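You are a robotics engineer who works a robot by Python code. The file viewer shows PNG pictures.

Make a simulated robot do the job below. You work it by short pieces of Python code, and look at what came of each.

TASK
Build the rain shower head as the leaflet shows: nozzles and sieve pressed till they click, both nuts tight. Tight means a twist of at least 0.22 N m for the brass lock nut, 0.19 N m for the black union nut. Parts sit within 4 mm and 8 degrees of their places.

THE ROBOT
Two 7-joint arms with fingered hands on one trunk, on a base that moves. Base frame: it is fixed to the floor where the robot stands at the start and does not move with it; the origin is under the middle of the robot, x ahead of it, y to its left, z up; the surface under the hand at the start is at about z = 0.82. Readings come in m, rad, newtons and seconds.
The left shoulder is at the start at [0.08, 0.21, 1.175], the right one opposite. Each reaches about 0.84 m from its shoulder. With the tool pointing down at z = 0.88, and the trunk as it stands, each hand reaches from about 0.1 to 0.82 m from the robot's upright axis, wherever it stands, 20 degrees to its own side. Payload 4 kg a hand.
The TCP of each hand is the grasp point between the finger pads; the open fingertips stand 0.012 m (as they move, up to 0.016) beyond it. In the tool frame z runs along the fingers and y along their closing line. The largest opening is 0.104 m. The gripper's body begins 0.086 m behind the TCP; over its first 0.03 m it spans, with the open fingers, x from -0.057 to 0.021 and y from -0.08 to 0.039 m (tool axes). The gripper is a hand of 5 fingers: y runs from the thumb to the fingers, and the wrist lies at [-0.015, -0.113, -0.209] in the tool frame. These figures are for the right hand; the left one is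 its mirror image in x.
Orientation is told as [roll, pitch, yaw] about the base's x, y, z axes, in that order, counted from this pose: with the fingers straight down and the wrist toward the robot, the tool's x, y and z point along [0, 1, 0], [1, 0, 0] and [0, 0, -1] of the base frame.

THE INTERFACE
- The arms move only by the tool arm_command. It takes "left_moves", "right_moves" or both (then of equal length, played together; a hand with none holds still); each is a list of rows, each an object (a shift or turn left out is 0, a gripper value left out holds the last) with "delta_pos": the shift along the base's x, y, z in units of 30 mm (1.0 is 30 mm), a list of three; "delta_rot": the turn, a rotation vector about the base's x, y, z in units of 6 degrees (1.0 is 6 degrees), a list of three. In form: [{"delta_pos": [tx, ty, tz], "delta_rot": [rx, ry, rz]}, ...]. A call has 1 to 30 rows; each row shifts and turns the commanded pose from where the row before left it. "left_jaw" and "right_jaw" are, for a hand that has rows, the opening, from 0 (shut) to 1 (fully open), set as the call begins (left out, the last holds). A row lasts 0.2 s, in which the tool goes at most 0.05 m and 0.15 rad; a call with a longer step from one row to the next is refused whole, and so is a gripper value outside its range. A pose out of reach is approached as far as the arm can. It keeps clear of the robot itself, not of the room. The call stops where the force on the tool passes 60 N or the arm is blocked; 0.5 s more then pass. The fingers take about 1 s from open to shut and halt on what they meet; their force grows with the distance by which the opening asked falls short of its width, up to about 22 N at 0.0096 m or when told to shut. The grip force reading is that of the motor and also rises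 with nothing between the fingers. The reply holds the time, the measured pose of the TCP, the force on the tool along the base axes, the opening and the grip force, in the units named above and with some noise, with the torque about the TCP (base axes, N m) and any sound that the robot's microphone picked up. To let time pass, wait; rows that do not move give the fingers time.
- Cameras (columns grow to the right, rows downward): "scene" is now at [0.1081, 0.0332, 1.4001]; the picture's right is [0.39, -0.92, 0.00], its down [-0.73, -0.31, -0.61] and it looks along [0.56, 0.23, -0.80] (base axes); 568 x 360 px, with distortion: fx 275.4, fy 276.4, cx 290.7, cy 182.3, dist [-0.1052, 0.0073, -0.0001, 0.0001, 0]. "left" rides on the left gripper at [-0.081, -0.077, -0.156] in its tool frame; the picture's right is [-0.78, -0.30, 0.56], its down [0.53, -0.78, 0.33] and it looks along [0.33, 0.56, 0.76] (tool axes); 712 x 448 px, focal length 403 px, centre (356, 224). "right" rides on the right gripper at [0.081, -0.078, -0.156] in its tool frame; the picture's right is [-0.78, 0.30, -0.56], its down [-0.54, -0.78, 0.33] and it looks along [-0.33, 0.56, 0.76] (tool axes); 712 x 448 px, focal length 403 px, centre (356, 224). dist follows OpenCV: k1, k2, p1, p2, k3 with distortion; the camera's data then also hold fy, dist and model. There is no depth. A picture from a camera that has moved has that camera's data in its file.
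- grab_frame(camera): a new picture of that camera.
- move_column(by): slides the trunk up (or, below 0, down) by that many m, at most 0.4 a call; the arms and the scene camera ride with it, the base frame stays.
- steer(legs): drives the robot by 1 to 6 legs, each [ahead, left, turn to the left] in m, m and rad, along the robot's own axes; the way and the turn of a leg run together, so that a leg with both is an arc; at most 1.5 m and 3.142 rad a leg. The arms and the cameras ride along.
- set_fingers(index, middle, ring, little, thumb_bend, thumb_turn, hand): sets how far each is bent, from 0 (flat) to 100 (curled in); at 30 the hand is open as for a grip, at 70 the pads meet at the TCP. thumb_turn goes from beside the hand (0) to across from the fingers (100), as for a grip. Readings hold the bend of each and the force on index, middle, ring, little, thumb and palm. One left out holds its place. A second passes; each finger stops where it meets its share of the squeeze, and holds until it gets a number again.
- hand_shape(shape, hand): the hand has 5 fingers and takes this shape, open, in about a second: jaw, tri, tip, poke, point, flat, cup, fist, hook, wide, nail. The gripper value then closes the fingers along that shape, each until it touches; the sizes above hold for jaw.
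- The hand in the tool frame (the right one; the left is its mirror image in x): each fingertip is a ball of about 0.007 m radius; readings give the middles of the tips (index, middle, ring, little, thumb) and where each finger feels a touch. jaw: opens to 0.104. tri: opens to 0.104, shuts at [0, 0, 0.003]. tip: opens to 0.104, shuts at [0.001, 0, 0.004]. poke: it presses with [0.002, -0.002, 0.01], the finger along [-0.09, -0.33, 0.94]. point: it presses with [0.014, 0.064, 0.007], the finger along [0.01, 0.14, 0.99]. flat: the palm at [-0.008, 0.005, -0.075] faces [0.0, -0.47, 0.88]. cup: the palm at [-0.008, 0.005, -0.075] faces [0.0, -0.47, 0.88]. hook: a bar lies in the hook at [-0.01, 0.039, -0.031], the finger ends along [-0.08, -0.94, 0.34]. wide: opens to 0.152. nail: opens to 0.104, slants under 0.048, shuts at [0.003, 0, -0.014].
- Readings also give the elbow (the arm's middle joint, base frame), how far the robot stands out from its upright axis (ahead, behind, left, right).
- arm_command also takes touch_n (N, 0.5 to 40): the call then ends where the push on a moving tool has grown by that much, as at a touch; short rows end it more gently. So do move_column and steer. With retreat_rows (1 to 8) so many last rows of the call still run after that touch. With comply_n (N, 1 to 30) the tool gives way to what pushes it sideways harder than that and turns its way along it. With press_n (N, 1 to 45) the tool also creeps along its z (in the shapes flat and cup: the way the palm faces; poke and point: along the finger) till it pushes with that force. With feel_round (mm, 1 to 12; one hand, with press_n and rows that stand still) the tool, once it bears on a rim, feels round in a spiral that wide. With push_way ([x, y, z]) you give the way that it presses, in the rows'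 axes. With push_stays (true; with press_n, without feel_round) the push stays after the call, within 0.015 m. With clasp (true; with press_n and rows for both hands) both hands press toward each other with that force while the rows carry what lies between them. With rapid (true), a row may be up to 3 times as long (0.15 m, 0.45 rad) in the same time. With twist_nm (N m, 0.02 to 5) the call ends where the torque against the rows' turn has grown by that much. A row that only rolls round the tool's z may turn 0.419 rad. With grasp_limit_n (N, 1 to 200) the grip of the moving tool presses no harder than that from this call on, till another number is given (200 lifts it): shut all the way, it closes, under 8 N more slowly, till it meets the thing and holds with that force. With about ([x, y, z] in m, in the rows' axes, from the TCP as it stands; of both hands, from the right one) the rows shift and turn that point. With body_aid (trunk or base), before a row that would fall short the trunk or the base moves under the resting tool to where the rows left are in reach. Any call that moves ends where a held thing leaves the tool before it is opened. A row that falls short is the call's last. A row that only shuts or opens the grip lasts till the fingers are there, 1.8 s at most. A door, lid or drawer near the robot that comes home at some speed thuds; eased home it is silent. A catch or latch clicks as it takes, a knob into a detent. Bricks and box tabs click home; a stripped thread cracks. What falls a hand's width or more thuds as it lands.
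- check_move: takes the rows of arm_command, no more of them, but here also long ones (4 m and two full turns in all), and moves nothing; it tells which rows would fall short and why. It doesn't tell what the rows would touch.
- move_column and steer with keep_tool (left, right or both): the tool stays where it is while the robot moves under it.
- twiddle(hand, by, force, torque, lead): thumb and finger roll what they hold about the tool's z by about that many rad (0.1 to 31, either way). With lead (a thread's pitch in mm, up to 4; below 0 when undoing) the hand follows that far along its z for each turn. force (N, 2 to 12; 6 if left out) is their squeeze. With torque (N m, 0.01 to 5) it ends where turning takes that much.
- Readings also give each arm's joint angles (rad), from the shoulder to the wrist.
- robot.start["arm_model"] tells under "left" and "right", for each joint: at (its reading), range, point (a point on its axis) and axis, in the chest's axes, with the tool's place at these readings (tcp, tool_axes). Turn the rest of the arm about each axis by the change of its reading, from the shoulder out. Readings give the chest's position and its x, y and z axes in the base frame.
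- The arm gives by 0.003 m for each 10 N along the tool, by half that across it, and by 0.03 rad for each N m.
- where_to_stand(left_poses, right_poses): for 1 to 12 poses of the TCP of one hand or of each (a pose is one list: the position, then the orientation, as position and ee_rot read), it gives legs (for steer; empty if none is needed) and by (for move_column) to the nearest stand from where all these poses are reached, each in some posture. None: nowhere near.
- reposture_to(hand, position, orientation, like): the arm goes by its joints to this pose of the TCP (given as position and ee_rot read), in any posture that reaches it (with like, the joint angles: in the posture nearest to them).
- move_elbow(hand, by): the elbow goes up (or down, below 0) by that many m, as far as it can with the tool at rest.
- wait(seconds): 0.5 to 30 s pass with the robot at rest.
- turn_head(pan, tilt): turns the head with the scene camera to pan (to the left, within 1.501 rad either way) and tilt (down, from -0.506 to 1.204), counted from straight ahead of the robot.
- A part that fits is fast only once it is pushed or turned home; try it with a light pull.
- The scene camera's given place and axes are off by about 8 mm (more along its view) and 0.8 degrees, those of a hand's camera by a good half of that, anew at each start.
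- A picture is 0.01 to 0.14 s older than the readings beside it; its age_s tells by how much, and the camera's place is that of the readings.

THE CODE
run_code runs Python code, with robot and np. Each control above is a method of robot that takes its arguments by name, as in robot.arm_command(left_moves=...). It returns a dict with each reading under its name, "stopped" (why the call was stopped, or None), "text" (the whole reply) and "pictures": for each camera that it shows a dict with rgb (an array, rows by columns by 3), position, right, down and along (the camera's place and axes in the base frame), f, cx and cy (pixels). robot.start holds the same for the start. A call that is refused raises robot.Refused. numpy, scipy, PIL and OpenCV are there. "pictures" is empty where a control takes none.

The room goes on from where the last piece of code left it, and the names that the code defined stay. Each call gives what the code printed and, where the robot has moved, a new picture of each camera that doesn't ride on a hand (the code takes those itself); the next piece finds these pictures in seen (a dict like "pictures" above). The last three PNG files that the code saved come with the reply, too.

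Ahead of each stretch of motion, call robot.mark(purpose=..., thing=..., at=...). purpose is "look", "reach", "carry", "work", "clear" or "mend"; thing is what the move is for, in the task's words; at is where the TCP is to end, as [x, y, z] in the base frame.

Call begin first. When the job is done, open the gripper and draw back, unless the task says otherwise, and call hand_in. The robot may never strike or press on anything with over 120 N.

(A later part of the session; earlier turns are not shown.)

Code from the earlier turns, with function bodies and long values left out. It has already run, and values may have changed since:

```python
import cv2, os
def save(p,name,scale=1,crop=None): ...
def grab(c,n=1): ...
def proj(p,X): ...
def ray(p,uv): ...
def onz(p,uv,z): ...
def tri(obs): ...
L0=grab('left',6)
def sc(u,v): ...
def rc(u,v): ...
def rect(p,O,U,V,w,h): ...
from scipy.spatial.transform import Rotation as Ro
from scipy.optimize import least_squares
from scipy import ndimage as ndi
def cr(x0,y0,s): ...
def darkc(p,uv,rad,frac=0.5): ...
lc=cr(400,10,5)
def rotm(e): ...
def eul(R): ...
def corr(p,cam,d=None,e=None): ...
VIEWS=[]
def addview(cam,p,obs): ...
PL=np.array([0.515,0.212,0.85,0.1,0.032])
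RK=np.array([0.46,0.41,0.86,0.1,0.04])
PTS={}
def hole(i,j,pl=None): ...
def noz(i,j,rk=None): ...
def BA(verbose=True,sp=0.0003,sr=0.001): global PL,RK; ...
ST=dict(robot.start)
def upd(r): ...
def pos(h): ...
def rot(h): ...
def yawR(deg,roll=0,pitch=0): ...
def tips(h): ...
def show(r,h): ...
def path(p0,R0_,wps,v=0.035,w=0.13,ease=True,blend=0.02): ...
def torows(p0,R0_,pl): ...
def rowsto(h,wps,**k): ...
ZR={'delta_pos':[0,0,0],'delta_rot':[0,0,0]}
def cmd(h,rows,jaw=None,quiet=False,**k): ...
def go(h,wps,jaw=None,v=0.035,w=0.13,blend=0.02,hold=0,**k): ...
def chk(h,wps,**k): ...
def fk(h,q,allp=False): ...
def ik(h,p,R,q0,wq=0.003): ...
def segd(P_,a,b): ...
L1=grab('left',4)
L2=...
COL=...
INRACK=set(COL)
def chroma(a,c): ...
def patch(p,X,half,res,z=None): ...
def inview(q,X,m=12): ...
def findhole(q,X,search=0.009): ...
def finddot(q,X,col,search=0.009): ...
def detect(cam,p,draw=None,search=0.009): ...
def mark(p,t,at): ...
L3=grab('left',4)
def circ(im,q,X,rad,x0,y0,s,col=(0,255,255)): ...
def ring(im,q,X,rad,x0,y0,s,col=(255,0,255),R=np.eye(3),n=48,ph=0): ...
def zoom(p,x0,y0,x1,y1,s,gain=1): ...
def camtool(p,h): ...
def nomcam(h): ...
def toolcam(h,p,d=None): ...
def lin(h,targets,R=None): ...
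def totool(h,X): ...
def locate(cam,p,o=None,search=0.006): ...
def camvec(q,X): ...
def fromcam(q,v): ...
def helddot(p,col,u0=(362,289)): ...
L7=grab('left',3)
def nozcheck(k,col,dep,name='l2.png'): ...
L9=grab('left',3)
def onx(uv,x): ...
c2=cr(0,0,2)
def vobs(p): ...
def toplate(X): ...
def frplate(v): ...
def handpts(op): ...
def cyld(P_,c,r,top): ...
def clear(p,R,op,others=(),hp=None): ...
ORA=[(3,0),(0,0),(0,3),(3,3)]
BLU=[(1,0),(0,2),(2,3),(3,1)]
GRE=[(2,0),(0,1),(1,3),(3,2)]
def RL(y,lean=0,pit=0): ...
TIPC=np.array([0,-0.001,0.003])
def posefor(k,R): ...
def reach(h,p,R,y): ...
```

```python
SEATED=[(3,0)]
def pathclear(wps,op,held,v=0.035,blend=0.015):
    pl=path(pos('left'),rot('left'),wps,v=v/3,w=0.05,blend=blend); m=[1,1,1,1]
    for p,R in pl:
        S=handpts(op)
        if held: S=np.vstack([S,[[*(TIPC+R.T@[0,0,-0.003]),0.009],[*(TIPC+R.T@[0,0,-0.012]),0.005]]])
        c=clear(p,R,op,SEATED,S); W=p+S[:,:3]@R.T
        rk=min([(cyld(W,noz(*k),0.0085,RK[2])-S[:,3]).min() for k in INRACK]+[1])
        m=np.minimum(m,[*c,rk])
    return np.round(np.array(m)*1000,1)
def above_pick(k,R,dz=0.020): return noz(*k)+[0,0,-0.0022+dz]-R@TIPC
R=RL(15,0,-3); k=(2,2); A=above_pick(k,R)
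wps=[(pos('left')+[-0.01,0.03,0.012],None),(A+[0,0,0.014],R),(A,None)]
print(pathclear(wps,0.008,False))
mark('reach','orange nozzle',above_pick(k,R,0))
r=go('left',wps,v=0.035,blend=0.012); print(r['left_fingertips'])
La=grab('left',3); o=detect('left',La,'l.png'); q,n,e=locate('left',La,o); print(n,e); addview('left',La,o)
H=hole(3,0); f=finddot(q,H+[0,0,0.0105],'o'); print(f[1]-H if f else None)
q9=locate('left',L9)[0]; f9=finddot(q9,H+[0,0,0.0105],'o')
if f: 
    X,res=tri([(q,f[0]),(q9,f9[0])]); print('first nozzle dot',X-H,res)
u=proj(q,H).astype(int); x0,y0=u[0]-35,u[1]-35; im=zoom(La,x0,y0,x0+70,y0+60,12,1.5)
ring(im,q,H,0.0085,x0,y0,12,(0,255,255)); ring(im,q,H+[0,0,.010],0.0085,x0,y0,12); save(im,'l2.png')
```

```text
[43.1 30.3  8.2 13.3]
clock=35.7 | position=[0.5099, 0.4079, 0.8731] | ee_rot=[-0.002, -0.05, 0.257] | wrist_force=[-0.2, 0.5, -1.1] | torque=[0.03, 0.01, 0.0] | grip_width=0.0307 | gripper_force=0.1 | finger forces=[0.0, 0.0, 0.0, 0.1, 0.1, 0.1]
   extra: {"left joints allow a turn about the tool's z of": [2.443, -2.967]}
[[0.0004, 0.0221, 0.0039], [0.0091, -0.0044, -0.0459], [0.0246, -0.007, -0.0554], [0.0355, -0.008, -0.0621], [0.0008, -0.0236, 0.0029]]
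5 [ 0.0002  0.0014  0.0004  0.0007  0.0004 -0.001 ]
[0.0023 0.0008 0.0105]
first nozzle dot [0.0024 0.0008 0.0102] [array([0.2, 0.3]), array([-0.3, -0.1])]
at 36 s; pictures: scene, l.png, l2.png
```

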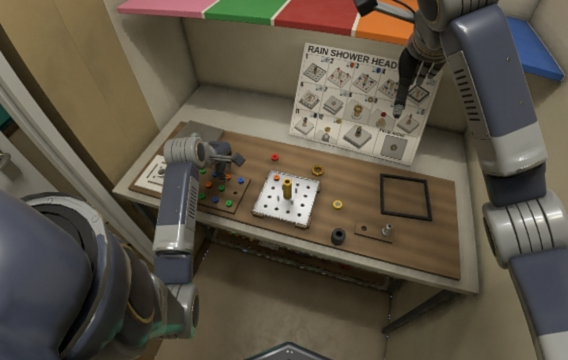

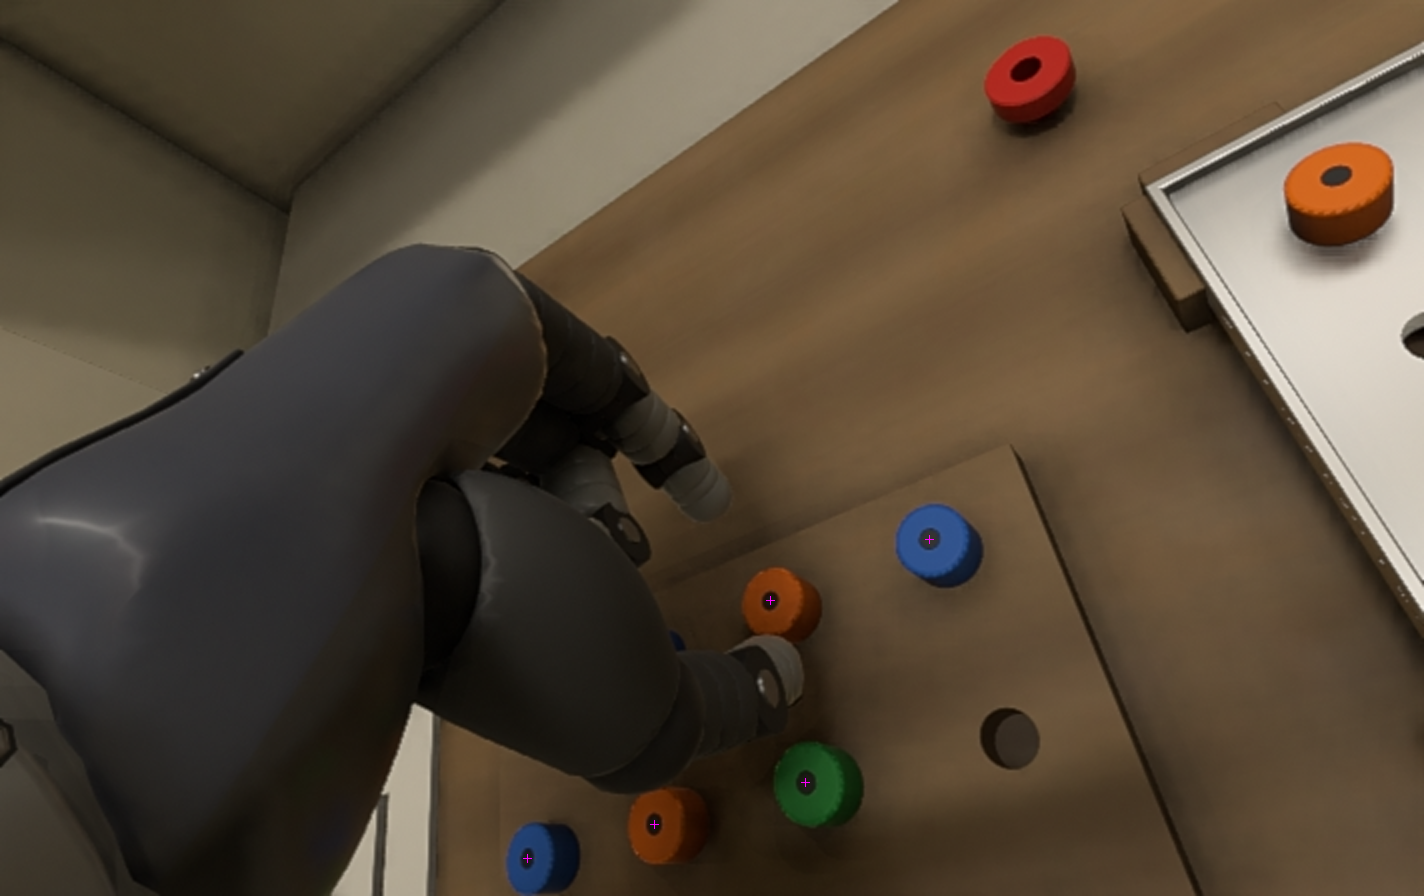

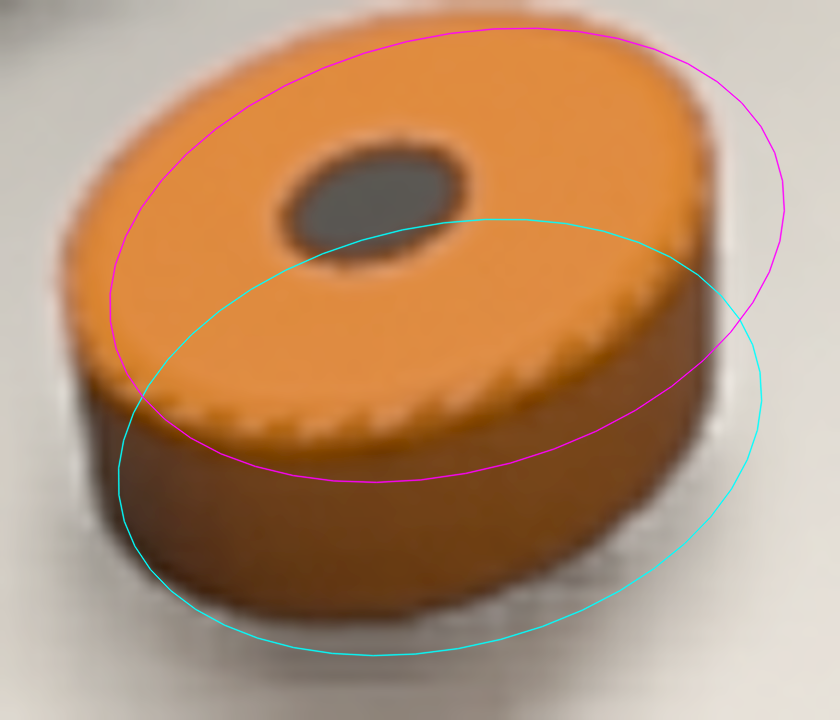

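```python
def outline(p,u,col,half=36,s=6):
    x0,y0=int(u[0])-half,int(u[1])-half
    a=cv2.resize(p['rgb'][max(y0,0):y0+2*half,max(x0,0):x0+2*half].astype(np.float32),None,fx=s,fy=s,interpolation=cv2.INTER_CUBIC); x0=max(x0,0);y0=max(y0,0)
    B=a[...,2] if col!='b' else a[...,0]
    # on the bright plate the blue (or red) channel gives a sharp edge
    return a,x0,y0,s
def edgepts(p,u,col,rmin=9,rmax=40,n=72):
    a=p['rgb'].astype(np.float32); ch=a[...,2] if col!='b' else a[...,0]; g=a.mean(2); out=[]
    rr=np.arange(rmin,rmax,0.1)
    for t in np.linspace(0,2*np.pi,n,endpoint=False):
        xs,ys=u[0]+rr*np.cos(t),u[1]+rr*np.sin(t)
        pr=ndi.map_coordinates(ch,[ys,xs],order=3,mode='nearest'); d=ndi.gaussian_filter1d(pr,4,order=1)
        i=int(np.argmax(d>0.6*d.max())); j=i+int(np.argmax(d[i:i+25]))
        if d[j]>1.5: out.append((xs[j],ys[j]))
    return np.array(out)
def cylhull(q,top,ax,r,h):
    e1=np.cross(ax,[0,1,0]);e1/=np.linalg.norm(e1);e2=np.cross(ax,e1); t=np.linspace(0,2*np.pi,60,endpoint=False)
    c=np.cos(t)[:,None]*e1+np.sin(t)[:,None]*e2
    W=np.vstack([top+c*(r-0.0006),top-ax*0.0006+c*r,top-ax*h+c*r]); U=proj(q,W).astype(np.float32)
    return cv2.convexHull(U)
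def fitcyl(views,X0,r0=0.0085):
    def f(x):
        ax=np.array([x[3],x[4],1]);ax/=np.linalg.norm(ax); top=X0+x[:3]*1e-3; out=[]
        for q,E,ud in views:
            hl_=cylhull(q,top,ax,r0+x[5]*1e-3,0.010)
            out+=[cv2.pointPolygonTest(hl_,(float(a),float(b)),True)/0.3 for a,b in E]
            if ud is not None: out+=list((proj(q,top+ax*0.0003)-ud)/0.15)
        return np.array(out+[x[5]/0.3])
    s=least_squares(f,np.zeros(6),diff_step=None,x_scale=[1,1,1,.05,.05,.3],loss='cauchy',jac=lambda x:np.stack([(f(x+d)-f(x-d))/(2*np.abs(d).sum()) for d in np.diag([.03,.03,.03,.003,.003,.02])],1))
    return s.x,np.median(np.abs(s.fun))*0.3
V=[]
for qq,ff in [(q9,f9),(q,f)]:
    E=edgepts(qq,ff[0]+[2,3],'o'); V.append((qq,E,ff[0]))
x,m=fitcyl(V,H+[0.002,0.0007,0.010]); print(x,m,'tilt',np.degrees(np.arctan(np.hypot(x[3],x[4]))))
for v in V:
    x1,m=fitcyl([v],H+[0.002,0.0007,0.010]); print(x1,m,'tilt',np.degrees(np.arctan(np.hypot(x1[3],x1[4]))))
ims=[]
for qq,E,ud in V:
    x0,y0=int(ud[0])-32,int(ud[1])-25; im=zoom(qq,x0,y0,x0+70,y0+60,11,1.5)
    ax=np.array([x[3],x[4],1]);ax/=np.linalg.norm(ax); hl_=cylhull(qq,H+[0.002,0.0007,0.010]+x[:3]*1e-3,ax,0.0085+x[5]*1e-3,0.01)
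    cv2.polylines(im,[np.round(((hl_[:,0]-[x0,y0]+.5)*11-.5)*16).astype(np.int32)],True,(0,255,255),1,cv2.LINE_AA,4)
    for a,b in E: cv2.circle(im,(int((a-x0+.5)*11),int((b-y0+.5)*11)),2,(255,0,255),-1)
    ims.append(im)
save(np.hstack(ims),'l2.png'); print(proj(q,frplate([0.075,0.075,0.003]))*2+.5)
```

```text
[ 0.452  -0.0364 -0.9701  0.032   0.0414  0.0221] 0.21635296463380743 tilt 2.9953387616437794
[-10.0817  -0.846   15.5474   0.0629   0.0448  -0.8574] 0.0817360463743766 tilt 4.418310686582099
[-9.3631  3.7216 14.0969  0.0495  0.0415 -0.782 ] 0.08583411957382331 tilt 3.6948754004714437
[1145.9092  188.1591]
at 36 s; pictures: l2.png
```

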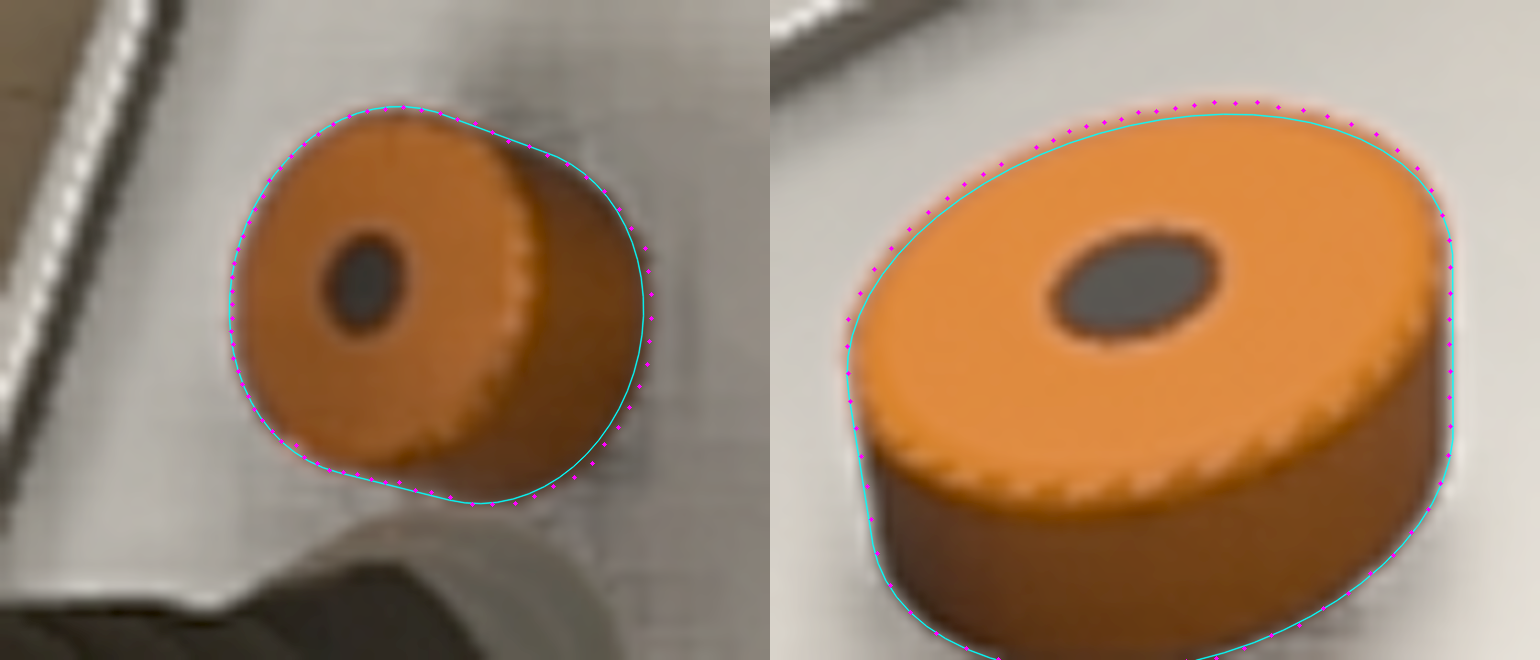

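```python
def truepose(q):
    """tool pose (model frame) from a located left/right camera"""
    h=q.get('hand','left'); qt=toolcam(h,q); Rt=np.stack([qt[k] for k in['right','down','along']],1); Rw=np.stack([q[k] for k in['right','down','along']],1)
    R=Rw@Rt.T; return q['position']-R@qt['position'],R
def pick(k,R,pic=None):
    p=grab('left',3) if pic is None else pic
    o=detect('left',p); q,n,e=locate('left',p,o); tp,tR=truepose(q)
    f=finddot(q,noz(*k),COL[k],0.004); N=f[1] if f else noz(*k)
    d=N+[0,0,-0.0022]-(tp+tR@TIPC); print('pick n',n,'dot',np.round((N-noz(*k))*1e3,1) if f else None,'move',np.round(d*1e3,1),'pose err',np.round((tp-pos('left'))*1e3,1))
    assert np.linalg.norm(d[:2])<0.005 and -0.026<d[2]<-0.012
    p0=pos('left'); t=p0+d
    rows=lin('left',[(np.array([t[0],t[1],t[2]+0.011]),0.009),(t+[0,0,0.003],0.008),(t,0.003)])
    r=cmd('left',rows,quiet=True)
    r=cmd('left',[ZR]*2,jaw=0,grasp_limit_n=200)
    print('   tips',r['left_fingertips'][0],r['left_fingertips'][4],r.get('left_touch'))
    INRACK.discard(k)
    p=grab('left',3); q,n,e=locate('left',p); u=helddot(p,COL[k]); X=onz(q,u,RK[2]); tp,tR=truepose(q)
    G=dict(col=COL[k],dep=camvec(q,X)[2],th=(X-tp)@tR,u=u)
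    print('   in rack',np.round((X-N)*1e3,1),'tool',np.round(G['th']*1e3,1),u)
    im=zoom(p,300,230,430,350,7,1.5); ring(im,q,N-[0,0,.0003],0.0085,300,230,7); ring(im,q,N-[0,0,.0103],0.0085,300,230,7,(0,255,255)); save(im,'l2.png')
    return G
G=pick((2,2),R,La)
```

```text
pick n 5 dot [ 0.  0. -0.] move [ -2.1  -0.4 -16.6] pose err [ 0.5 -0.  -1.5]
clock=38.4 | position=[0.5084, 0.4068, 0.8568] | ee_rot=[0.001, -0.05, 0.256] | wrist_force=[-1.0, 0.7, -0.6] | torque=[-0.02, -0.03, 0.02] | grip_width=0.0112 | gripper_force=21.8 | finger forces=[20.0, 0.0, 0.0, 0.0, 20.3, 0.0]
   extra: {'left_mean force': [-0.21, 0.07, 0.19], 'left_touch': [[-0.0007, 0.0083, 0.0019], None, None, None, [0.0013, -0.0082, 0.0024]], 'right_mean force': [0.19, -0.04, -0.02], "left joints allow a turn about the tool's z of": [2.269, -2.967]}
   tips [-0.0013, 0.0118, 0.0032] [0.0006, -0.0126, 0.0014] [[-0.0007, 0.0083, 0.0019], None, None, None, [0.0013, -0.0082, 0.0024]]
   in rack [2.  1.5 0. ] tool [1.7 0.9 2. ] [362.3538 286.4648]
at 38 s; pictures: scene, l2.png
```

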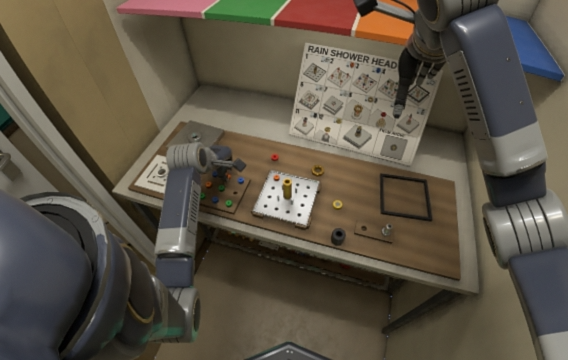

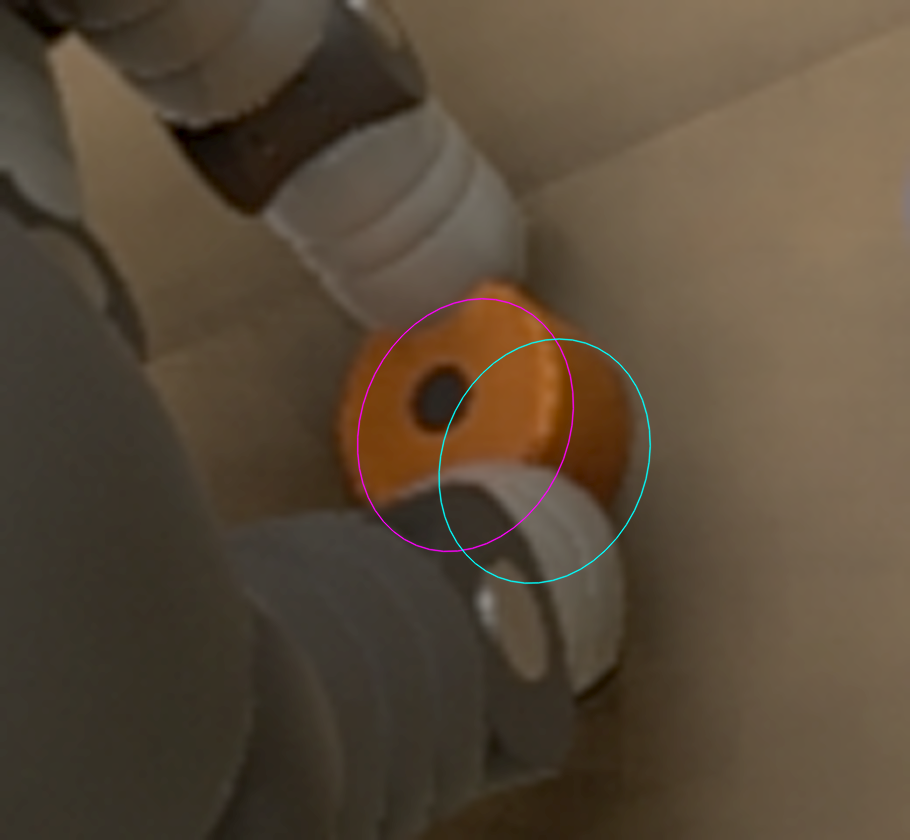

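```python
def touchmid(r):
    t=r.get('left_touch'); return (np.array(t[0])+np.array(t[4]))/2 if t and t[0] and t[4] else None
def heldtool(G,p):
    u=helddot(p,G['col'],G['u']); qt=toolcam('left',p); d=ray(qt,u)
    z0=G['th'][2]; X0=qt['position']+d*(z0-qt['position'][2])/d[2]     # no lift
    ym=np.mean([t[1] for t in G['tm']]); sy=0.0003+0.0004/np.sqrt(len(G['tm']))
    l1=(X0[1]-ym)/(d[1]/d[2]); s1=sy/(d[1]/d[2]); l=(l1/s1**2+0.0007/0.001**2)/(1/s1**2+1/0.001**2)
    X=X0-d/d[2]*l; return X,u,l
def carry(k,R,G,zt=0.888,extra=None):
    G['tm']=[touchmid(ST)]; G['k']=k
    p=pos('left'); tgt=hole(*k)+[0,0,0.0235]-R@(G['th']-[0.0005,0.0005,0.001])
    wps=[(np.array([p[0],p[1],zt]),None)]+(extra or [])+[(np.array([tgt[0],tgt[1],zt]),R),(tgt,None)]
    pl=[(p+[0,0,0.004],rot('left')),(p+[0,0,0.011],rot('left'))]; pl+=path(pl[-1][0],rot('left'),wps,v=0.035,blend=0.012)
    c=pathclear([(p+[0,0,0.011],None)]+wps,0,True,blend=0.012); print('path clearance',c); assert c[:3].min()>2
    mark('carry',{'o':'orange','b':'blue','g':'green'}[G['col']]+' nozzle',hole(*k)+[0,0,0.011])
    r=cmd('left',torows(p,rot('left'),pl)); 
    if touchmid(r) is not None: G['tm'].append(touchmid(r))
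    return measure(G)
def measure(G,add=True):
    k=G['k']; p=grab('left',3); o=detect('left',p); q,n,e=locate('left',p,o); tp,tR=truepose(q)
    th,u,l=heldtool(G,p); X=tp+tR@th; G['d']=X-hole(*k); G['pic']=p; G['n']=n
    if add and n>=5: addview('left',p,o)
    print('   n',n,'u',u,'lift',round(l*1e3,1),'tool',np.round(th*1e3,1),'dot-hole',np.round(G['d']*1e3,1),'pose err',np.round((tp-pos('left'))*1e3,1))
    im=zoom(p,260,190,480,380,5,1.4); ring(im,q,X-[0,0,.0003],0.0085,260,190,5); ring(im,q,X-[0,0,.0103],0.0085,260,190,5,(0,255,255)); ring(im,q,hole(*k),0.0053,260,190,5,(0,255,0)); save(im,'l2.png')
    return G
G=carry((0,0),R,G); save(G['pic'],'l.png',2)
```

```text
path clearance [27.2 21.3 62.7  9.3]
clock=40.8 | position=[0.4638, 0.2593, 0.8723] | ee_rot=[0.002, -0.051, 0.267] | wrist_force=[0.0, 1.0, -0.1] | torque=[0.01, 0.02, 0.02] | grip_width=0.0111 | gripper_force=22.0 | finger forces=[19.9, 0.1, 0.0, 0.1, 19.9, 0.0]
   extra: {'left_touch': [[-0.0008, 0.008, 0.0039], None, None, None, [-0.0001, -0.0083, 0.0035]], "left joints allow a turn about the tool's z of": [3.84, -1.396]}
   n 10 u [363.871  285.6977] lift 1.1 tool [0.3 0.2 0.9] dot-hole [ 1.3 -2.3 24. ] pose err [ 0.3 -1.4 -0.8]
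at 41 s; pictures: scene, l2.png, l.png
```

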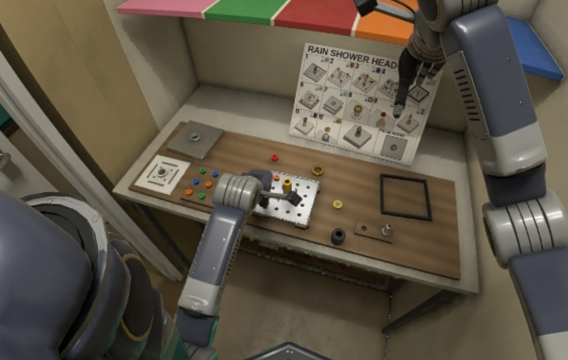

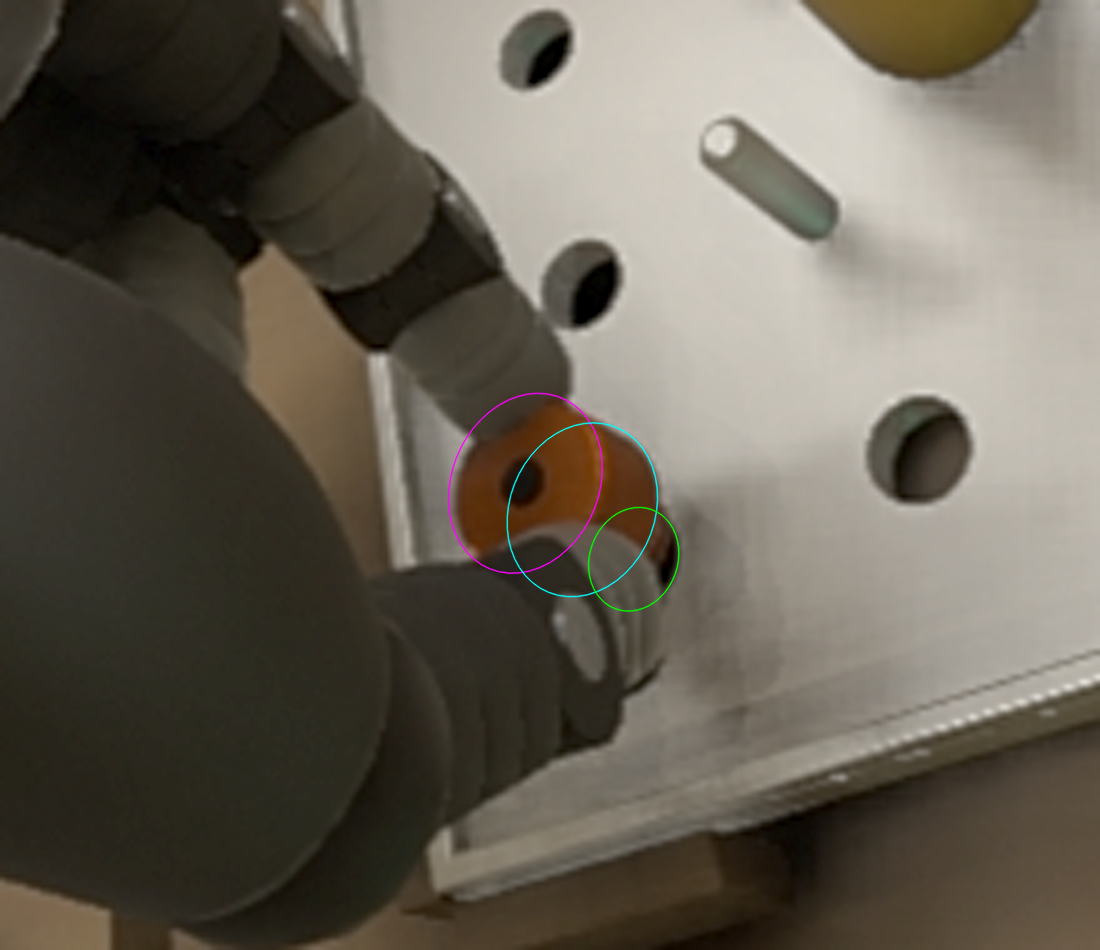

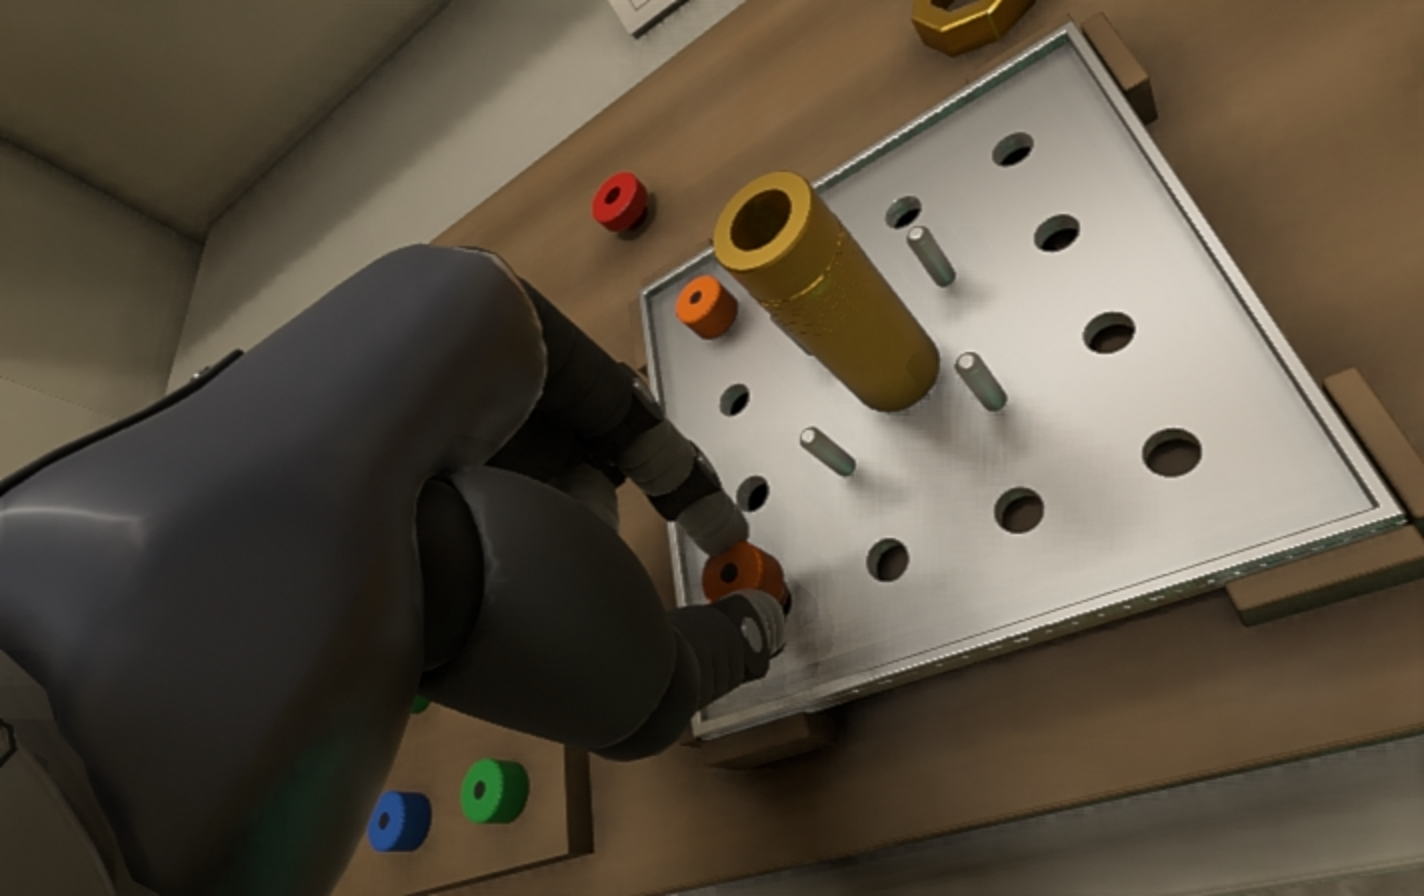

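```python
def lower(G,tn=4):
    k=G['k']; d=G['d']; p=pos('left'); t=p-np.array([d[0],d[1],0]); seat=t-[0,0,d[2]-0.0103]; G['seat']=seat
    mark('work',{'o':'orange','b':'blue','g':'green'}[G['col']]+' nozzle',seat)
    r=cmd('left',lin('left',[(t-[0,0,0.0015],0.004),(seat-[0,0,0.002],0.0025)]),touch_n=tn)
    print('   from seat',np.round((pos('left')-seat)*1e3,1)); return r
r=lower(G); G=measure(G,False)
```

```text
clock=42.5 | position=[0.4614, 0.2606, 0.8632] | ee_rot=[0.002, -0.051, 0.267] | wrist_force=[-1.3, -0.1, 0.7] | torque=[-0.08, 0.04, 0.0] | grip_width=0.011 | gripper_force=22.2 | finger forces=[19.1, 0.0, 0.0, 0.1, 20.7, 0.0]
   STOP: stopped in row 6 (left hand): the force on the tool changed by as much as was asked; the commanded pose now lies on the row's line, as far along as the tool got
   extra: {'left_touch': [[-0.0005, 0.0099, 0.0028], None, None, None, [-0.0037, -0.0059, 0.0021]], "left joints allow a turn about the tool's z of": [3.84, -1.571], 'stopped in row 6 (left hand)': "the force on the tool changed by as much as was asked; the commanded pose now lies on the row's line, as far along as the tool got"}
   from seat [-1.1 -1.   4.6]
   n 10 u [362.1915 275.8861] lift 5.2 tool [-2.5  2.8 -3.2] dot-hole [ 2.5 -1.2 20.3] pose err [1.  0.6 0.4]
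at 42 s; pictures: scene, l2.png
```

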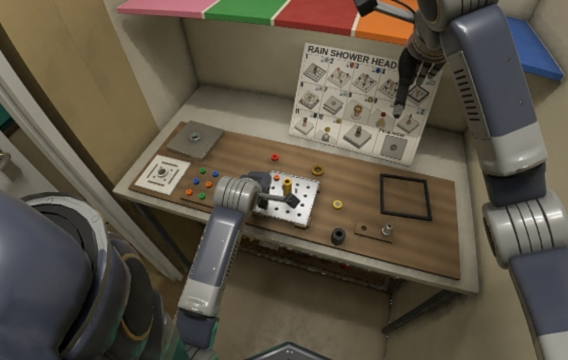

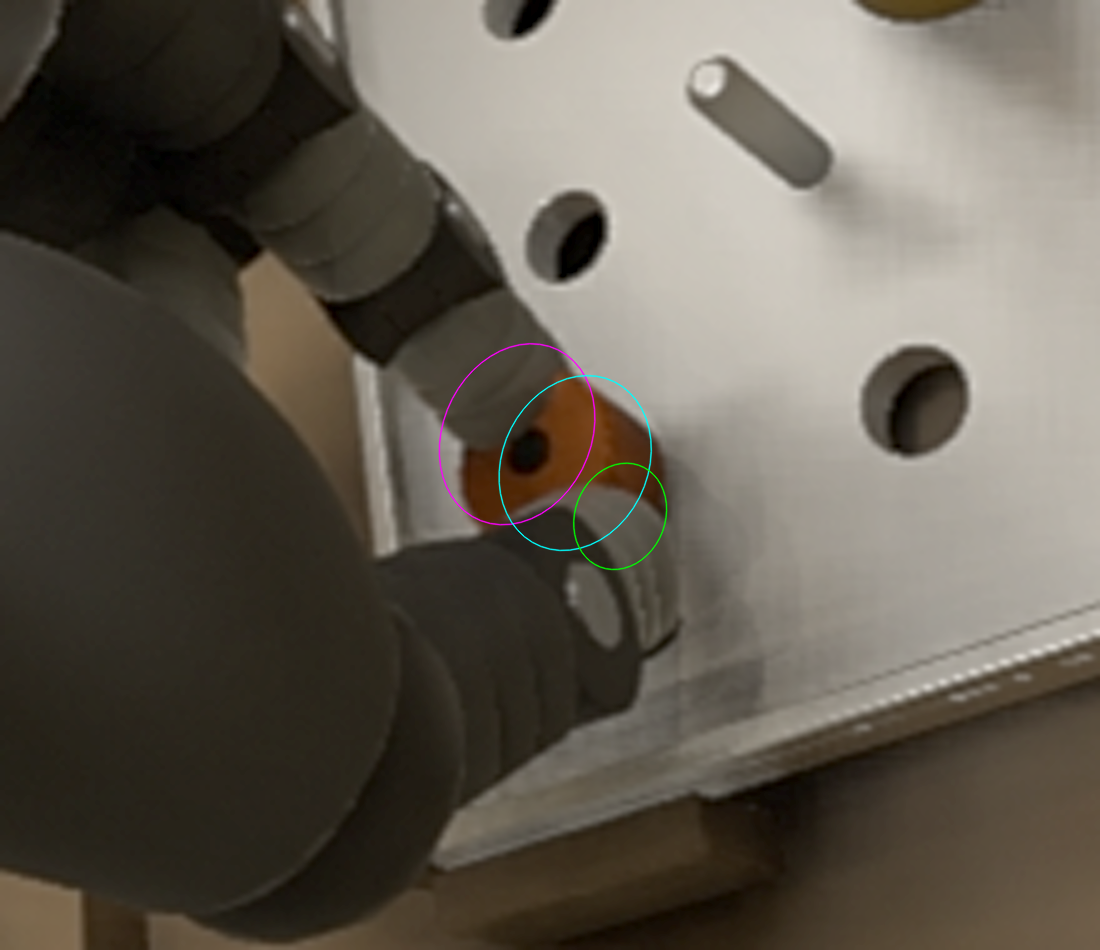

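```python
p=G['pic']; q,n,e=locate('left',p); print(ST['left_fingertips'])
pa=VIEWS[-1][1]; qa=locate('left',pa)[0]
H=hole(0,0)
def drawnoz(im,q,top,ax,x0,y0,s):
    ax=np.array(ax,float);ax/=np.linalg.norm(ax); e1=np.cross([0,1,0],ax);e1/=np.linalg.norm(e1); Rr=np.stack([e1,np.cross(ax,e1),ax],1)
    ring(im,q,top-ax*0.0003,0.0085,x0,y0,s,(255,0,255),Rr); ring(im,q,top-ax*0.0103,0.0085,x0,y0,s,(0,255,255),Rr); ring(im,q,top-ax*0.0193,0.004,x0,y0,s,(255,255,0),Rr)
a=zoom(pa,330,245,415,330,10,1.9); b=zoom(p,330,245,415,330,10,1.9)
ring(a,qa,H,0.0053,330,245,10,(0,255,0)); ring(b,q,H,0.0053,330,245,10,(0,255,0))
save(np.hstack([a,b]),'l2.png')
for hh in [0.016,0.018,0.020]: print(hh,onz(q,(365.0,279.8),H[2]+hh)-H)
```

```text
[[-0.0007, 0.0105, 0.0032], [0.0081, -0.0027, -0.059], [0.0245, -0.0046, -0.0646], [0.0366, -0.0052, -0.0715], [-0.0031, -0.0109, 0.0019]]
0.016 [0.0022 0.0002 0.016 ]
0.018 [ 0.0013 -0.0011  0.018 ]
0.02 [ 0.0004 -0.0023  0.02  ]
at 42 s; pictures: l2.png
```

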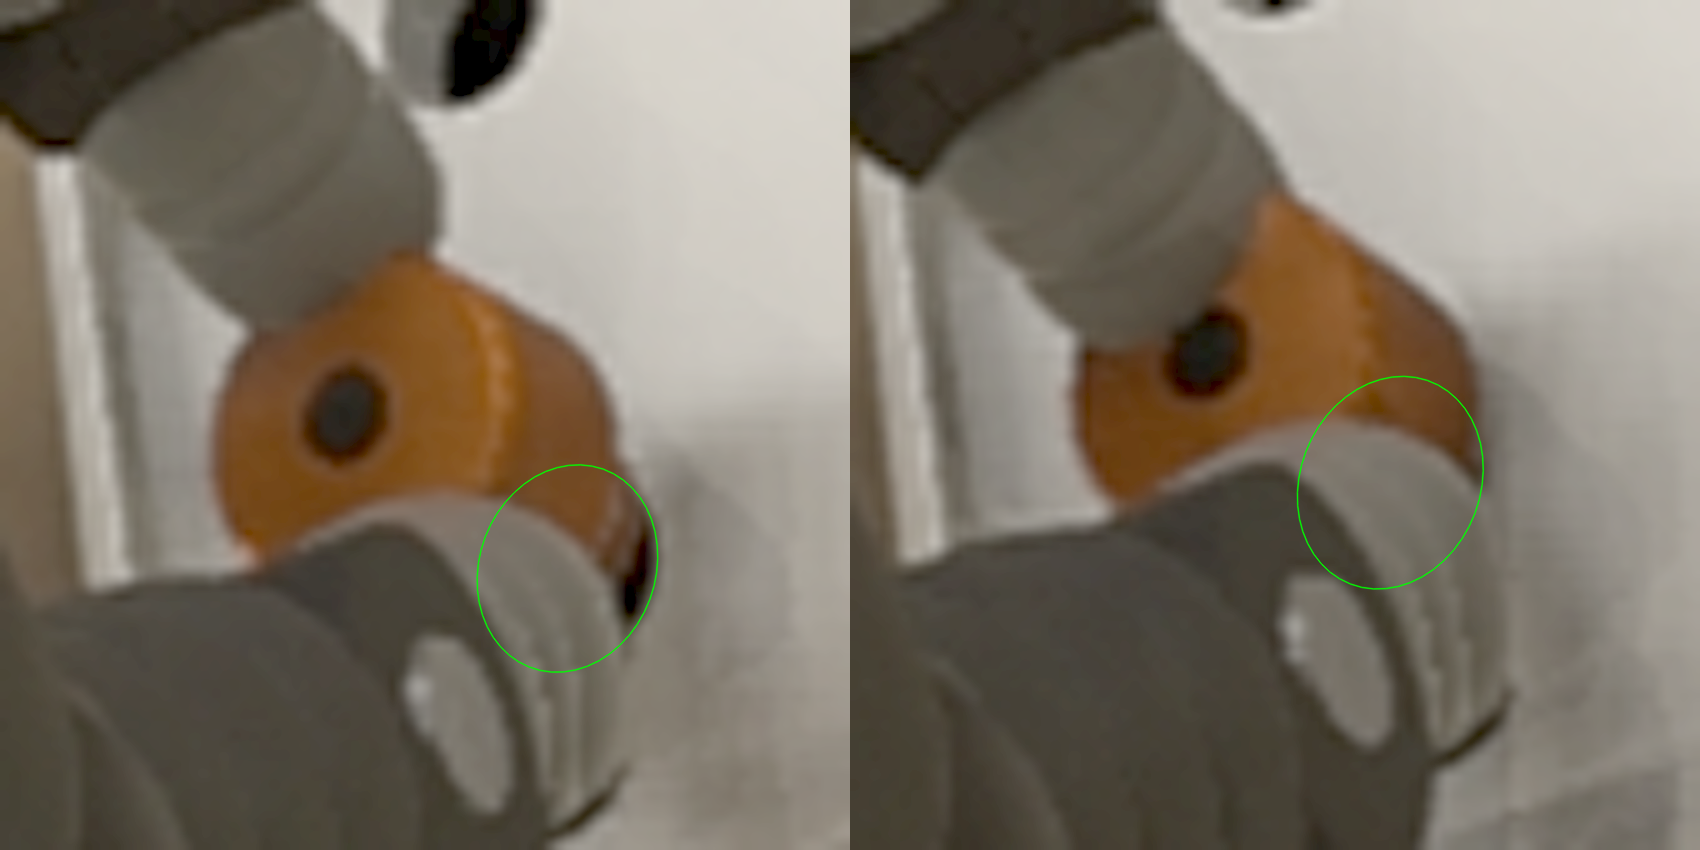

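```python
mark('mend','orange nozzle',G['seat'])
p=pos('left')
r=cmd('left',lin('left',[(p+[-0.0028,-0.0002,0],0.001)])+[ZR],grasp_limit_n=6); print(r['left_fingertips'])
def look(k,name='l2.png',col='o'):
    p=grab('left',3); q,n,e=locate('left',p); H=hole(*k); b=zoom(p,315,240,425,340,9,1.9)
    ring(b,q,H,0.0053,315,240,9,(0,255,0)); ring(b,q,H+[0,0,0.01],0.0085,315,240,9); save(b,name)
    u=helddot(p,col,(364,285)); print(n,u,[np.round((onz(q,u,H[2]+hh)-H)*1e3,1) for hh in [0.0103,0.013,0.016,0.019]]); return p
pp=look((0,0))
```

```text
clock=43.7 | position=[0.4594, 0.2615, 0.8643] | ee_rot=[-0.001, -0.056, 0.266] | wrist_force=[0.0, 0.0, 1.6] | torque=[0.01, -0.01, -0.01] | grip_width=0.011 | gripper_force=5.8 | finger forces=[5.5, 0.1, 0.0, 0.1, 5.2, 0.1]
   extra: {'left_touch': [[-0.0007, 0.0105, 0.004], None, None, None, [-0.0013, -0.0068, 0.0035]], "left joints allow a turn about the tool's z of": [3.84, -1.571]}
[[-0.0004, 0.0103, 0.0041], [0.0081, -0.0027, -0.059], [0.0245, -0.0046, -0.0646], [0.0366, -0.0052, -0.0715], [-0.0015, -0.0123, 0.0037]]
10 [362.1851 280.3733] [array([ 3.3,  5.6, 10.3]), array([ 2.1,  3.9, 13. ]), array([ 0.8,  2. , 16. ]), array([-0.6,  0.1, 19. ])]
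at 44 s; pictures: scene, l2.png
```

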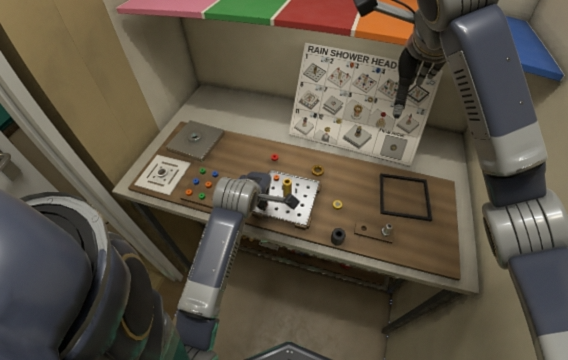

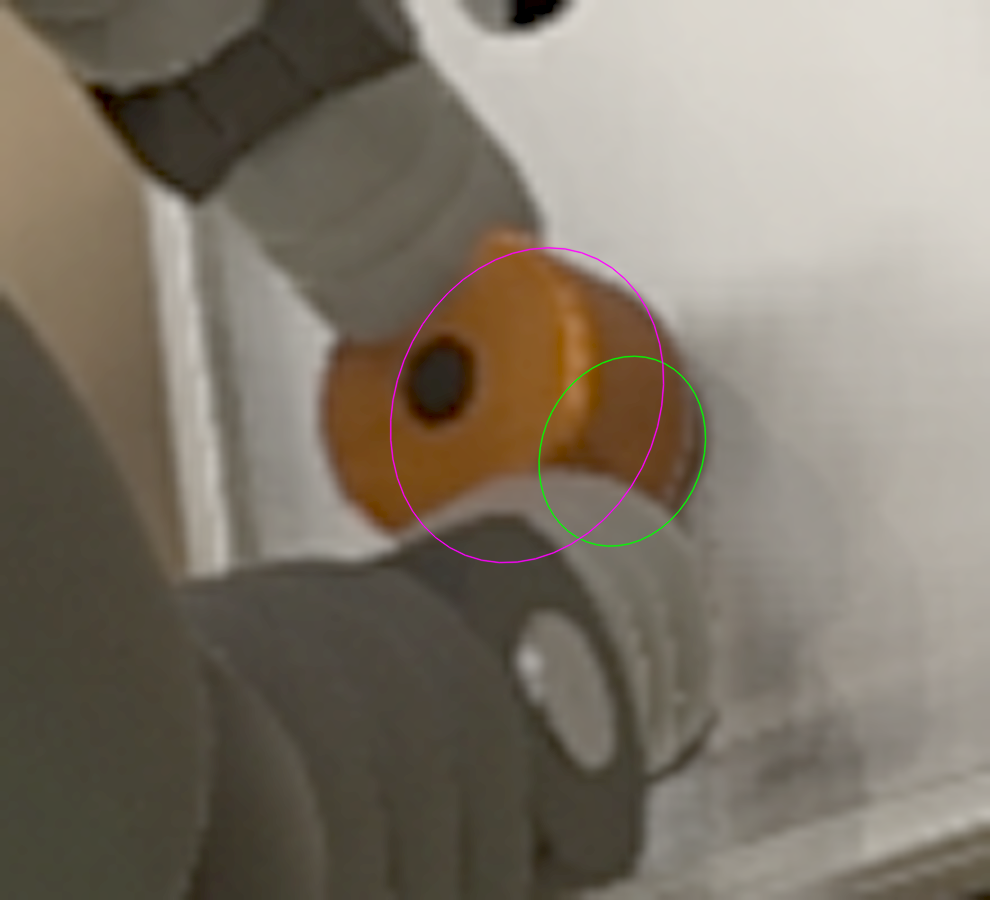

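```python
mark('work','orange nozzle',G['seat'])
p=pos('left')
r=cmd('left',lin('left',[(p+[-0.0003,-0.0008,-0.002],0.0015),(p+[-0.0006,-0.0008,-0.007],0.0015)]),touch_n=4); print(r['left_fingertips'])
pp=look((0,0))
```

```text
clock=45.4 | position=[0.4599, 0.2612, 0.8617] | ee_rot=[-0.001, -0.056, 0.266] | wrist_force=[1.0, -0.5, 0.9] | torque=[0.01, 0.02, 0.01] | grip_width=0.0122 | gripper_force=6.0 | finger forces=[5.4, 0.0, 0.0, 0.0, 4.7, 0.0]
   STOP: stopped in row 6 (left hand): the force on the tool changed by as much as was asked; the commanded pose now lies on the row's line, as far along as the tool got
   extra: {'left_touch': [[-0.0006, 0.0099, 0.0041], None, None, None, [-0.0005, -0.0061, 0.0033]], "left joints allow a turn about the tool's z of": [3.84, -1.571], 'stopped in row 6 (left hand)': "the force on the tool changed by as much as was asked; the commanded pose now lies on the row's line, as far along as the tool got"}
[[-0.0008, 0.012, 0.0038], [0.0081, -0.0027, -0.059], [0.0245, -0.0046, -0.0646], [0.0366, -0.0052, -0.0715], [-0.0013, -0.0122, 0.0014]]
10 [360.9953 281.0171] [array([ 2.2,  4.6, 10.3]), array([ 1. ,  2.9, 13. ]), array([-0.4,  1. , 16. ]), array([-1.7, -0.9, 19. ])]
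at 45 s; pictures: scene, l2.png
```

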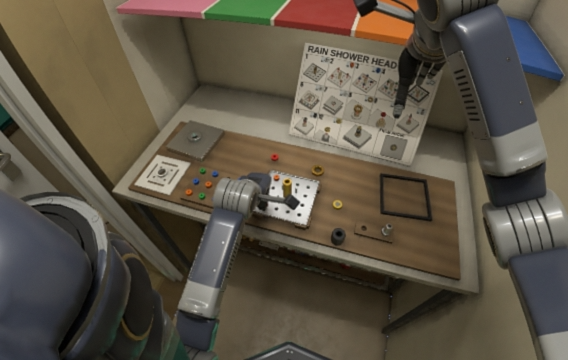

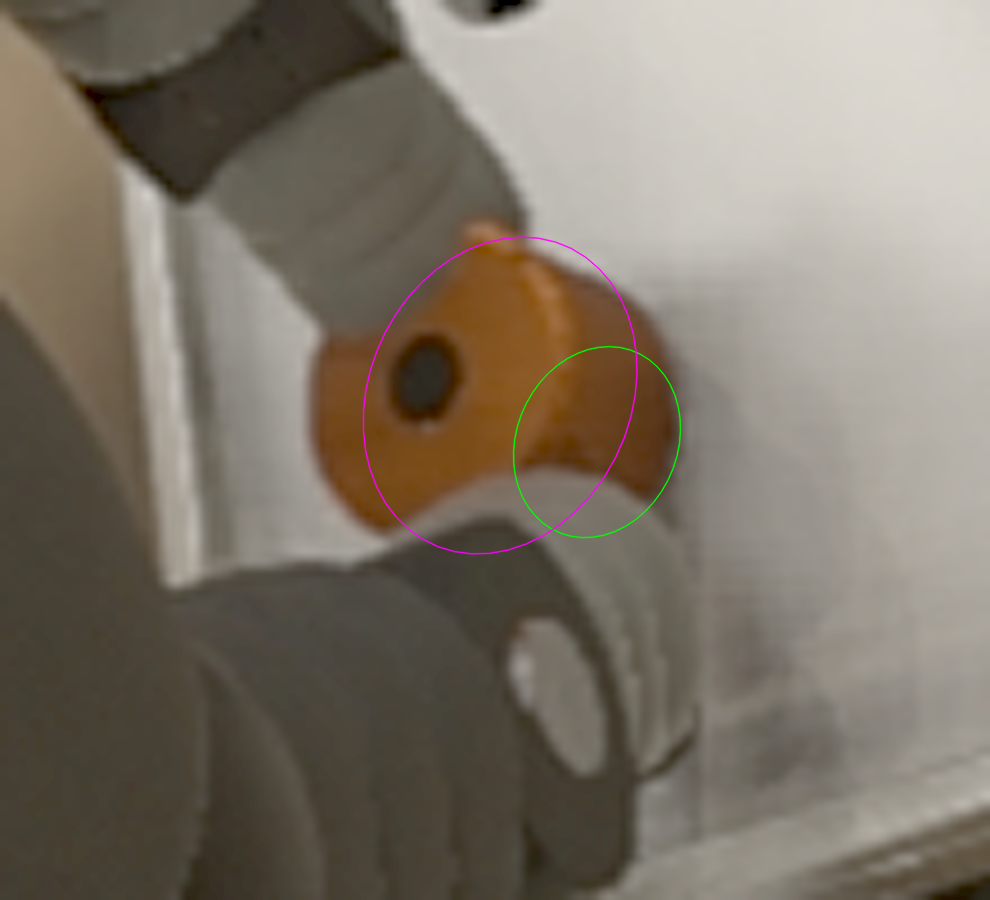

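```python
rows=[{'delta_pos':[-0.0004/0.03,-0.0002/0.03,0],'delta_rot':[0,0,0]}]*3+[ZR]*3
r=cmd('left',rows,press_n=13,push_way=[0,0,-1],grasp_limit_n=15); print(r['left_fingertips'])
pp=look((0,0))
```

```text
clock=46.9 | position=[0.4594, 0.2624, 0.8579] | ee_rot=[0.0, -0.061, 0.269] | wrist_force=[-0.9, 2.5, 12.8] | torque=[-0.1, 0.12, 0.02] | grip_width=0.0121 | gripper_force=15.1 | finger forces=[14.8, 0.0, 0.1, 0.1, 26.0, 0.1]
   extra: {'left_mean force': [0.23, 1.14, 10.58], 'left_touch': [[-0.0067, 0.0098, 0.0041], None, None, None, [-0.0025, -0.0088, 0.0056]], 'right_mean force': [-0.29, -0.23, 0.1], "left joints allow a turn about the tool's z of": [3.665, -1.571], 'heard': 'snap'}
[[-0.0061, 0.0115, 0.0034], [0.0081, -0.0027, -0.059], [0.0245, -0.0046, -0.0646], [0.037, -0.0041, -0.0703], [0.0003, -0.0095, 0.002]]
9 [364.4755 274.2785] [array([ 2.2,  1. , 10.3]), array([ 1. , -0.7, 13. ]), array([-0.5, -2.6, 16. ]), array([-1.9, -4.5, 19. ])]
at 47 s; pictures: scene, l2.png
```

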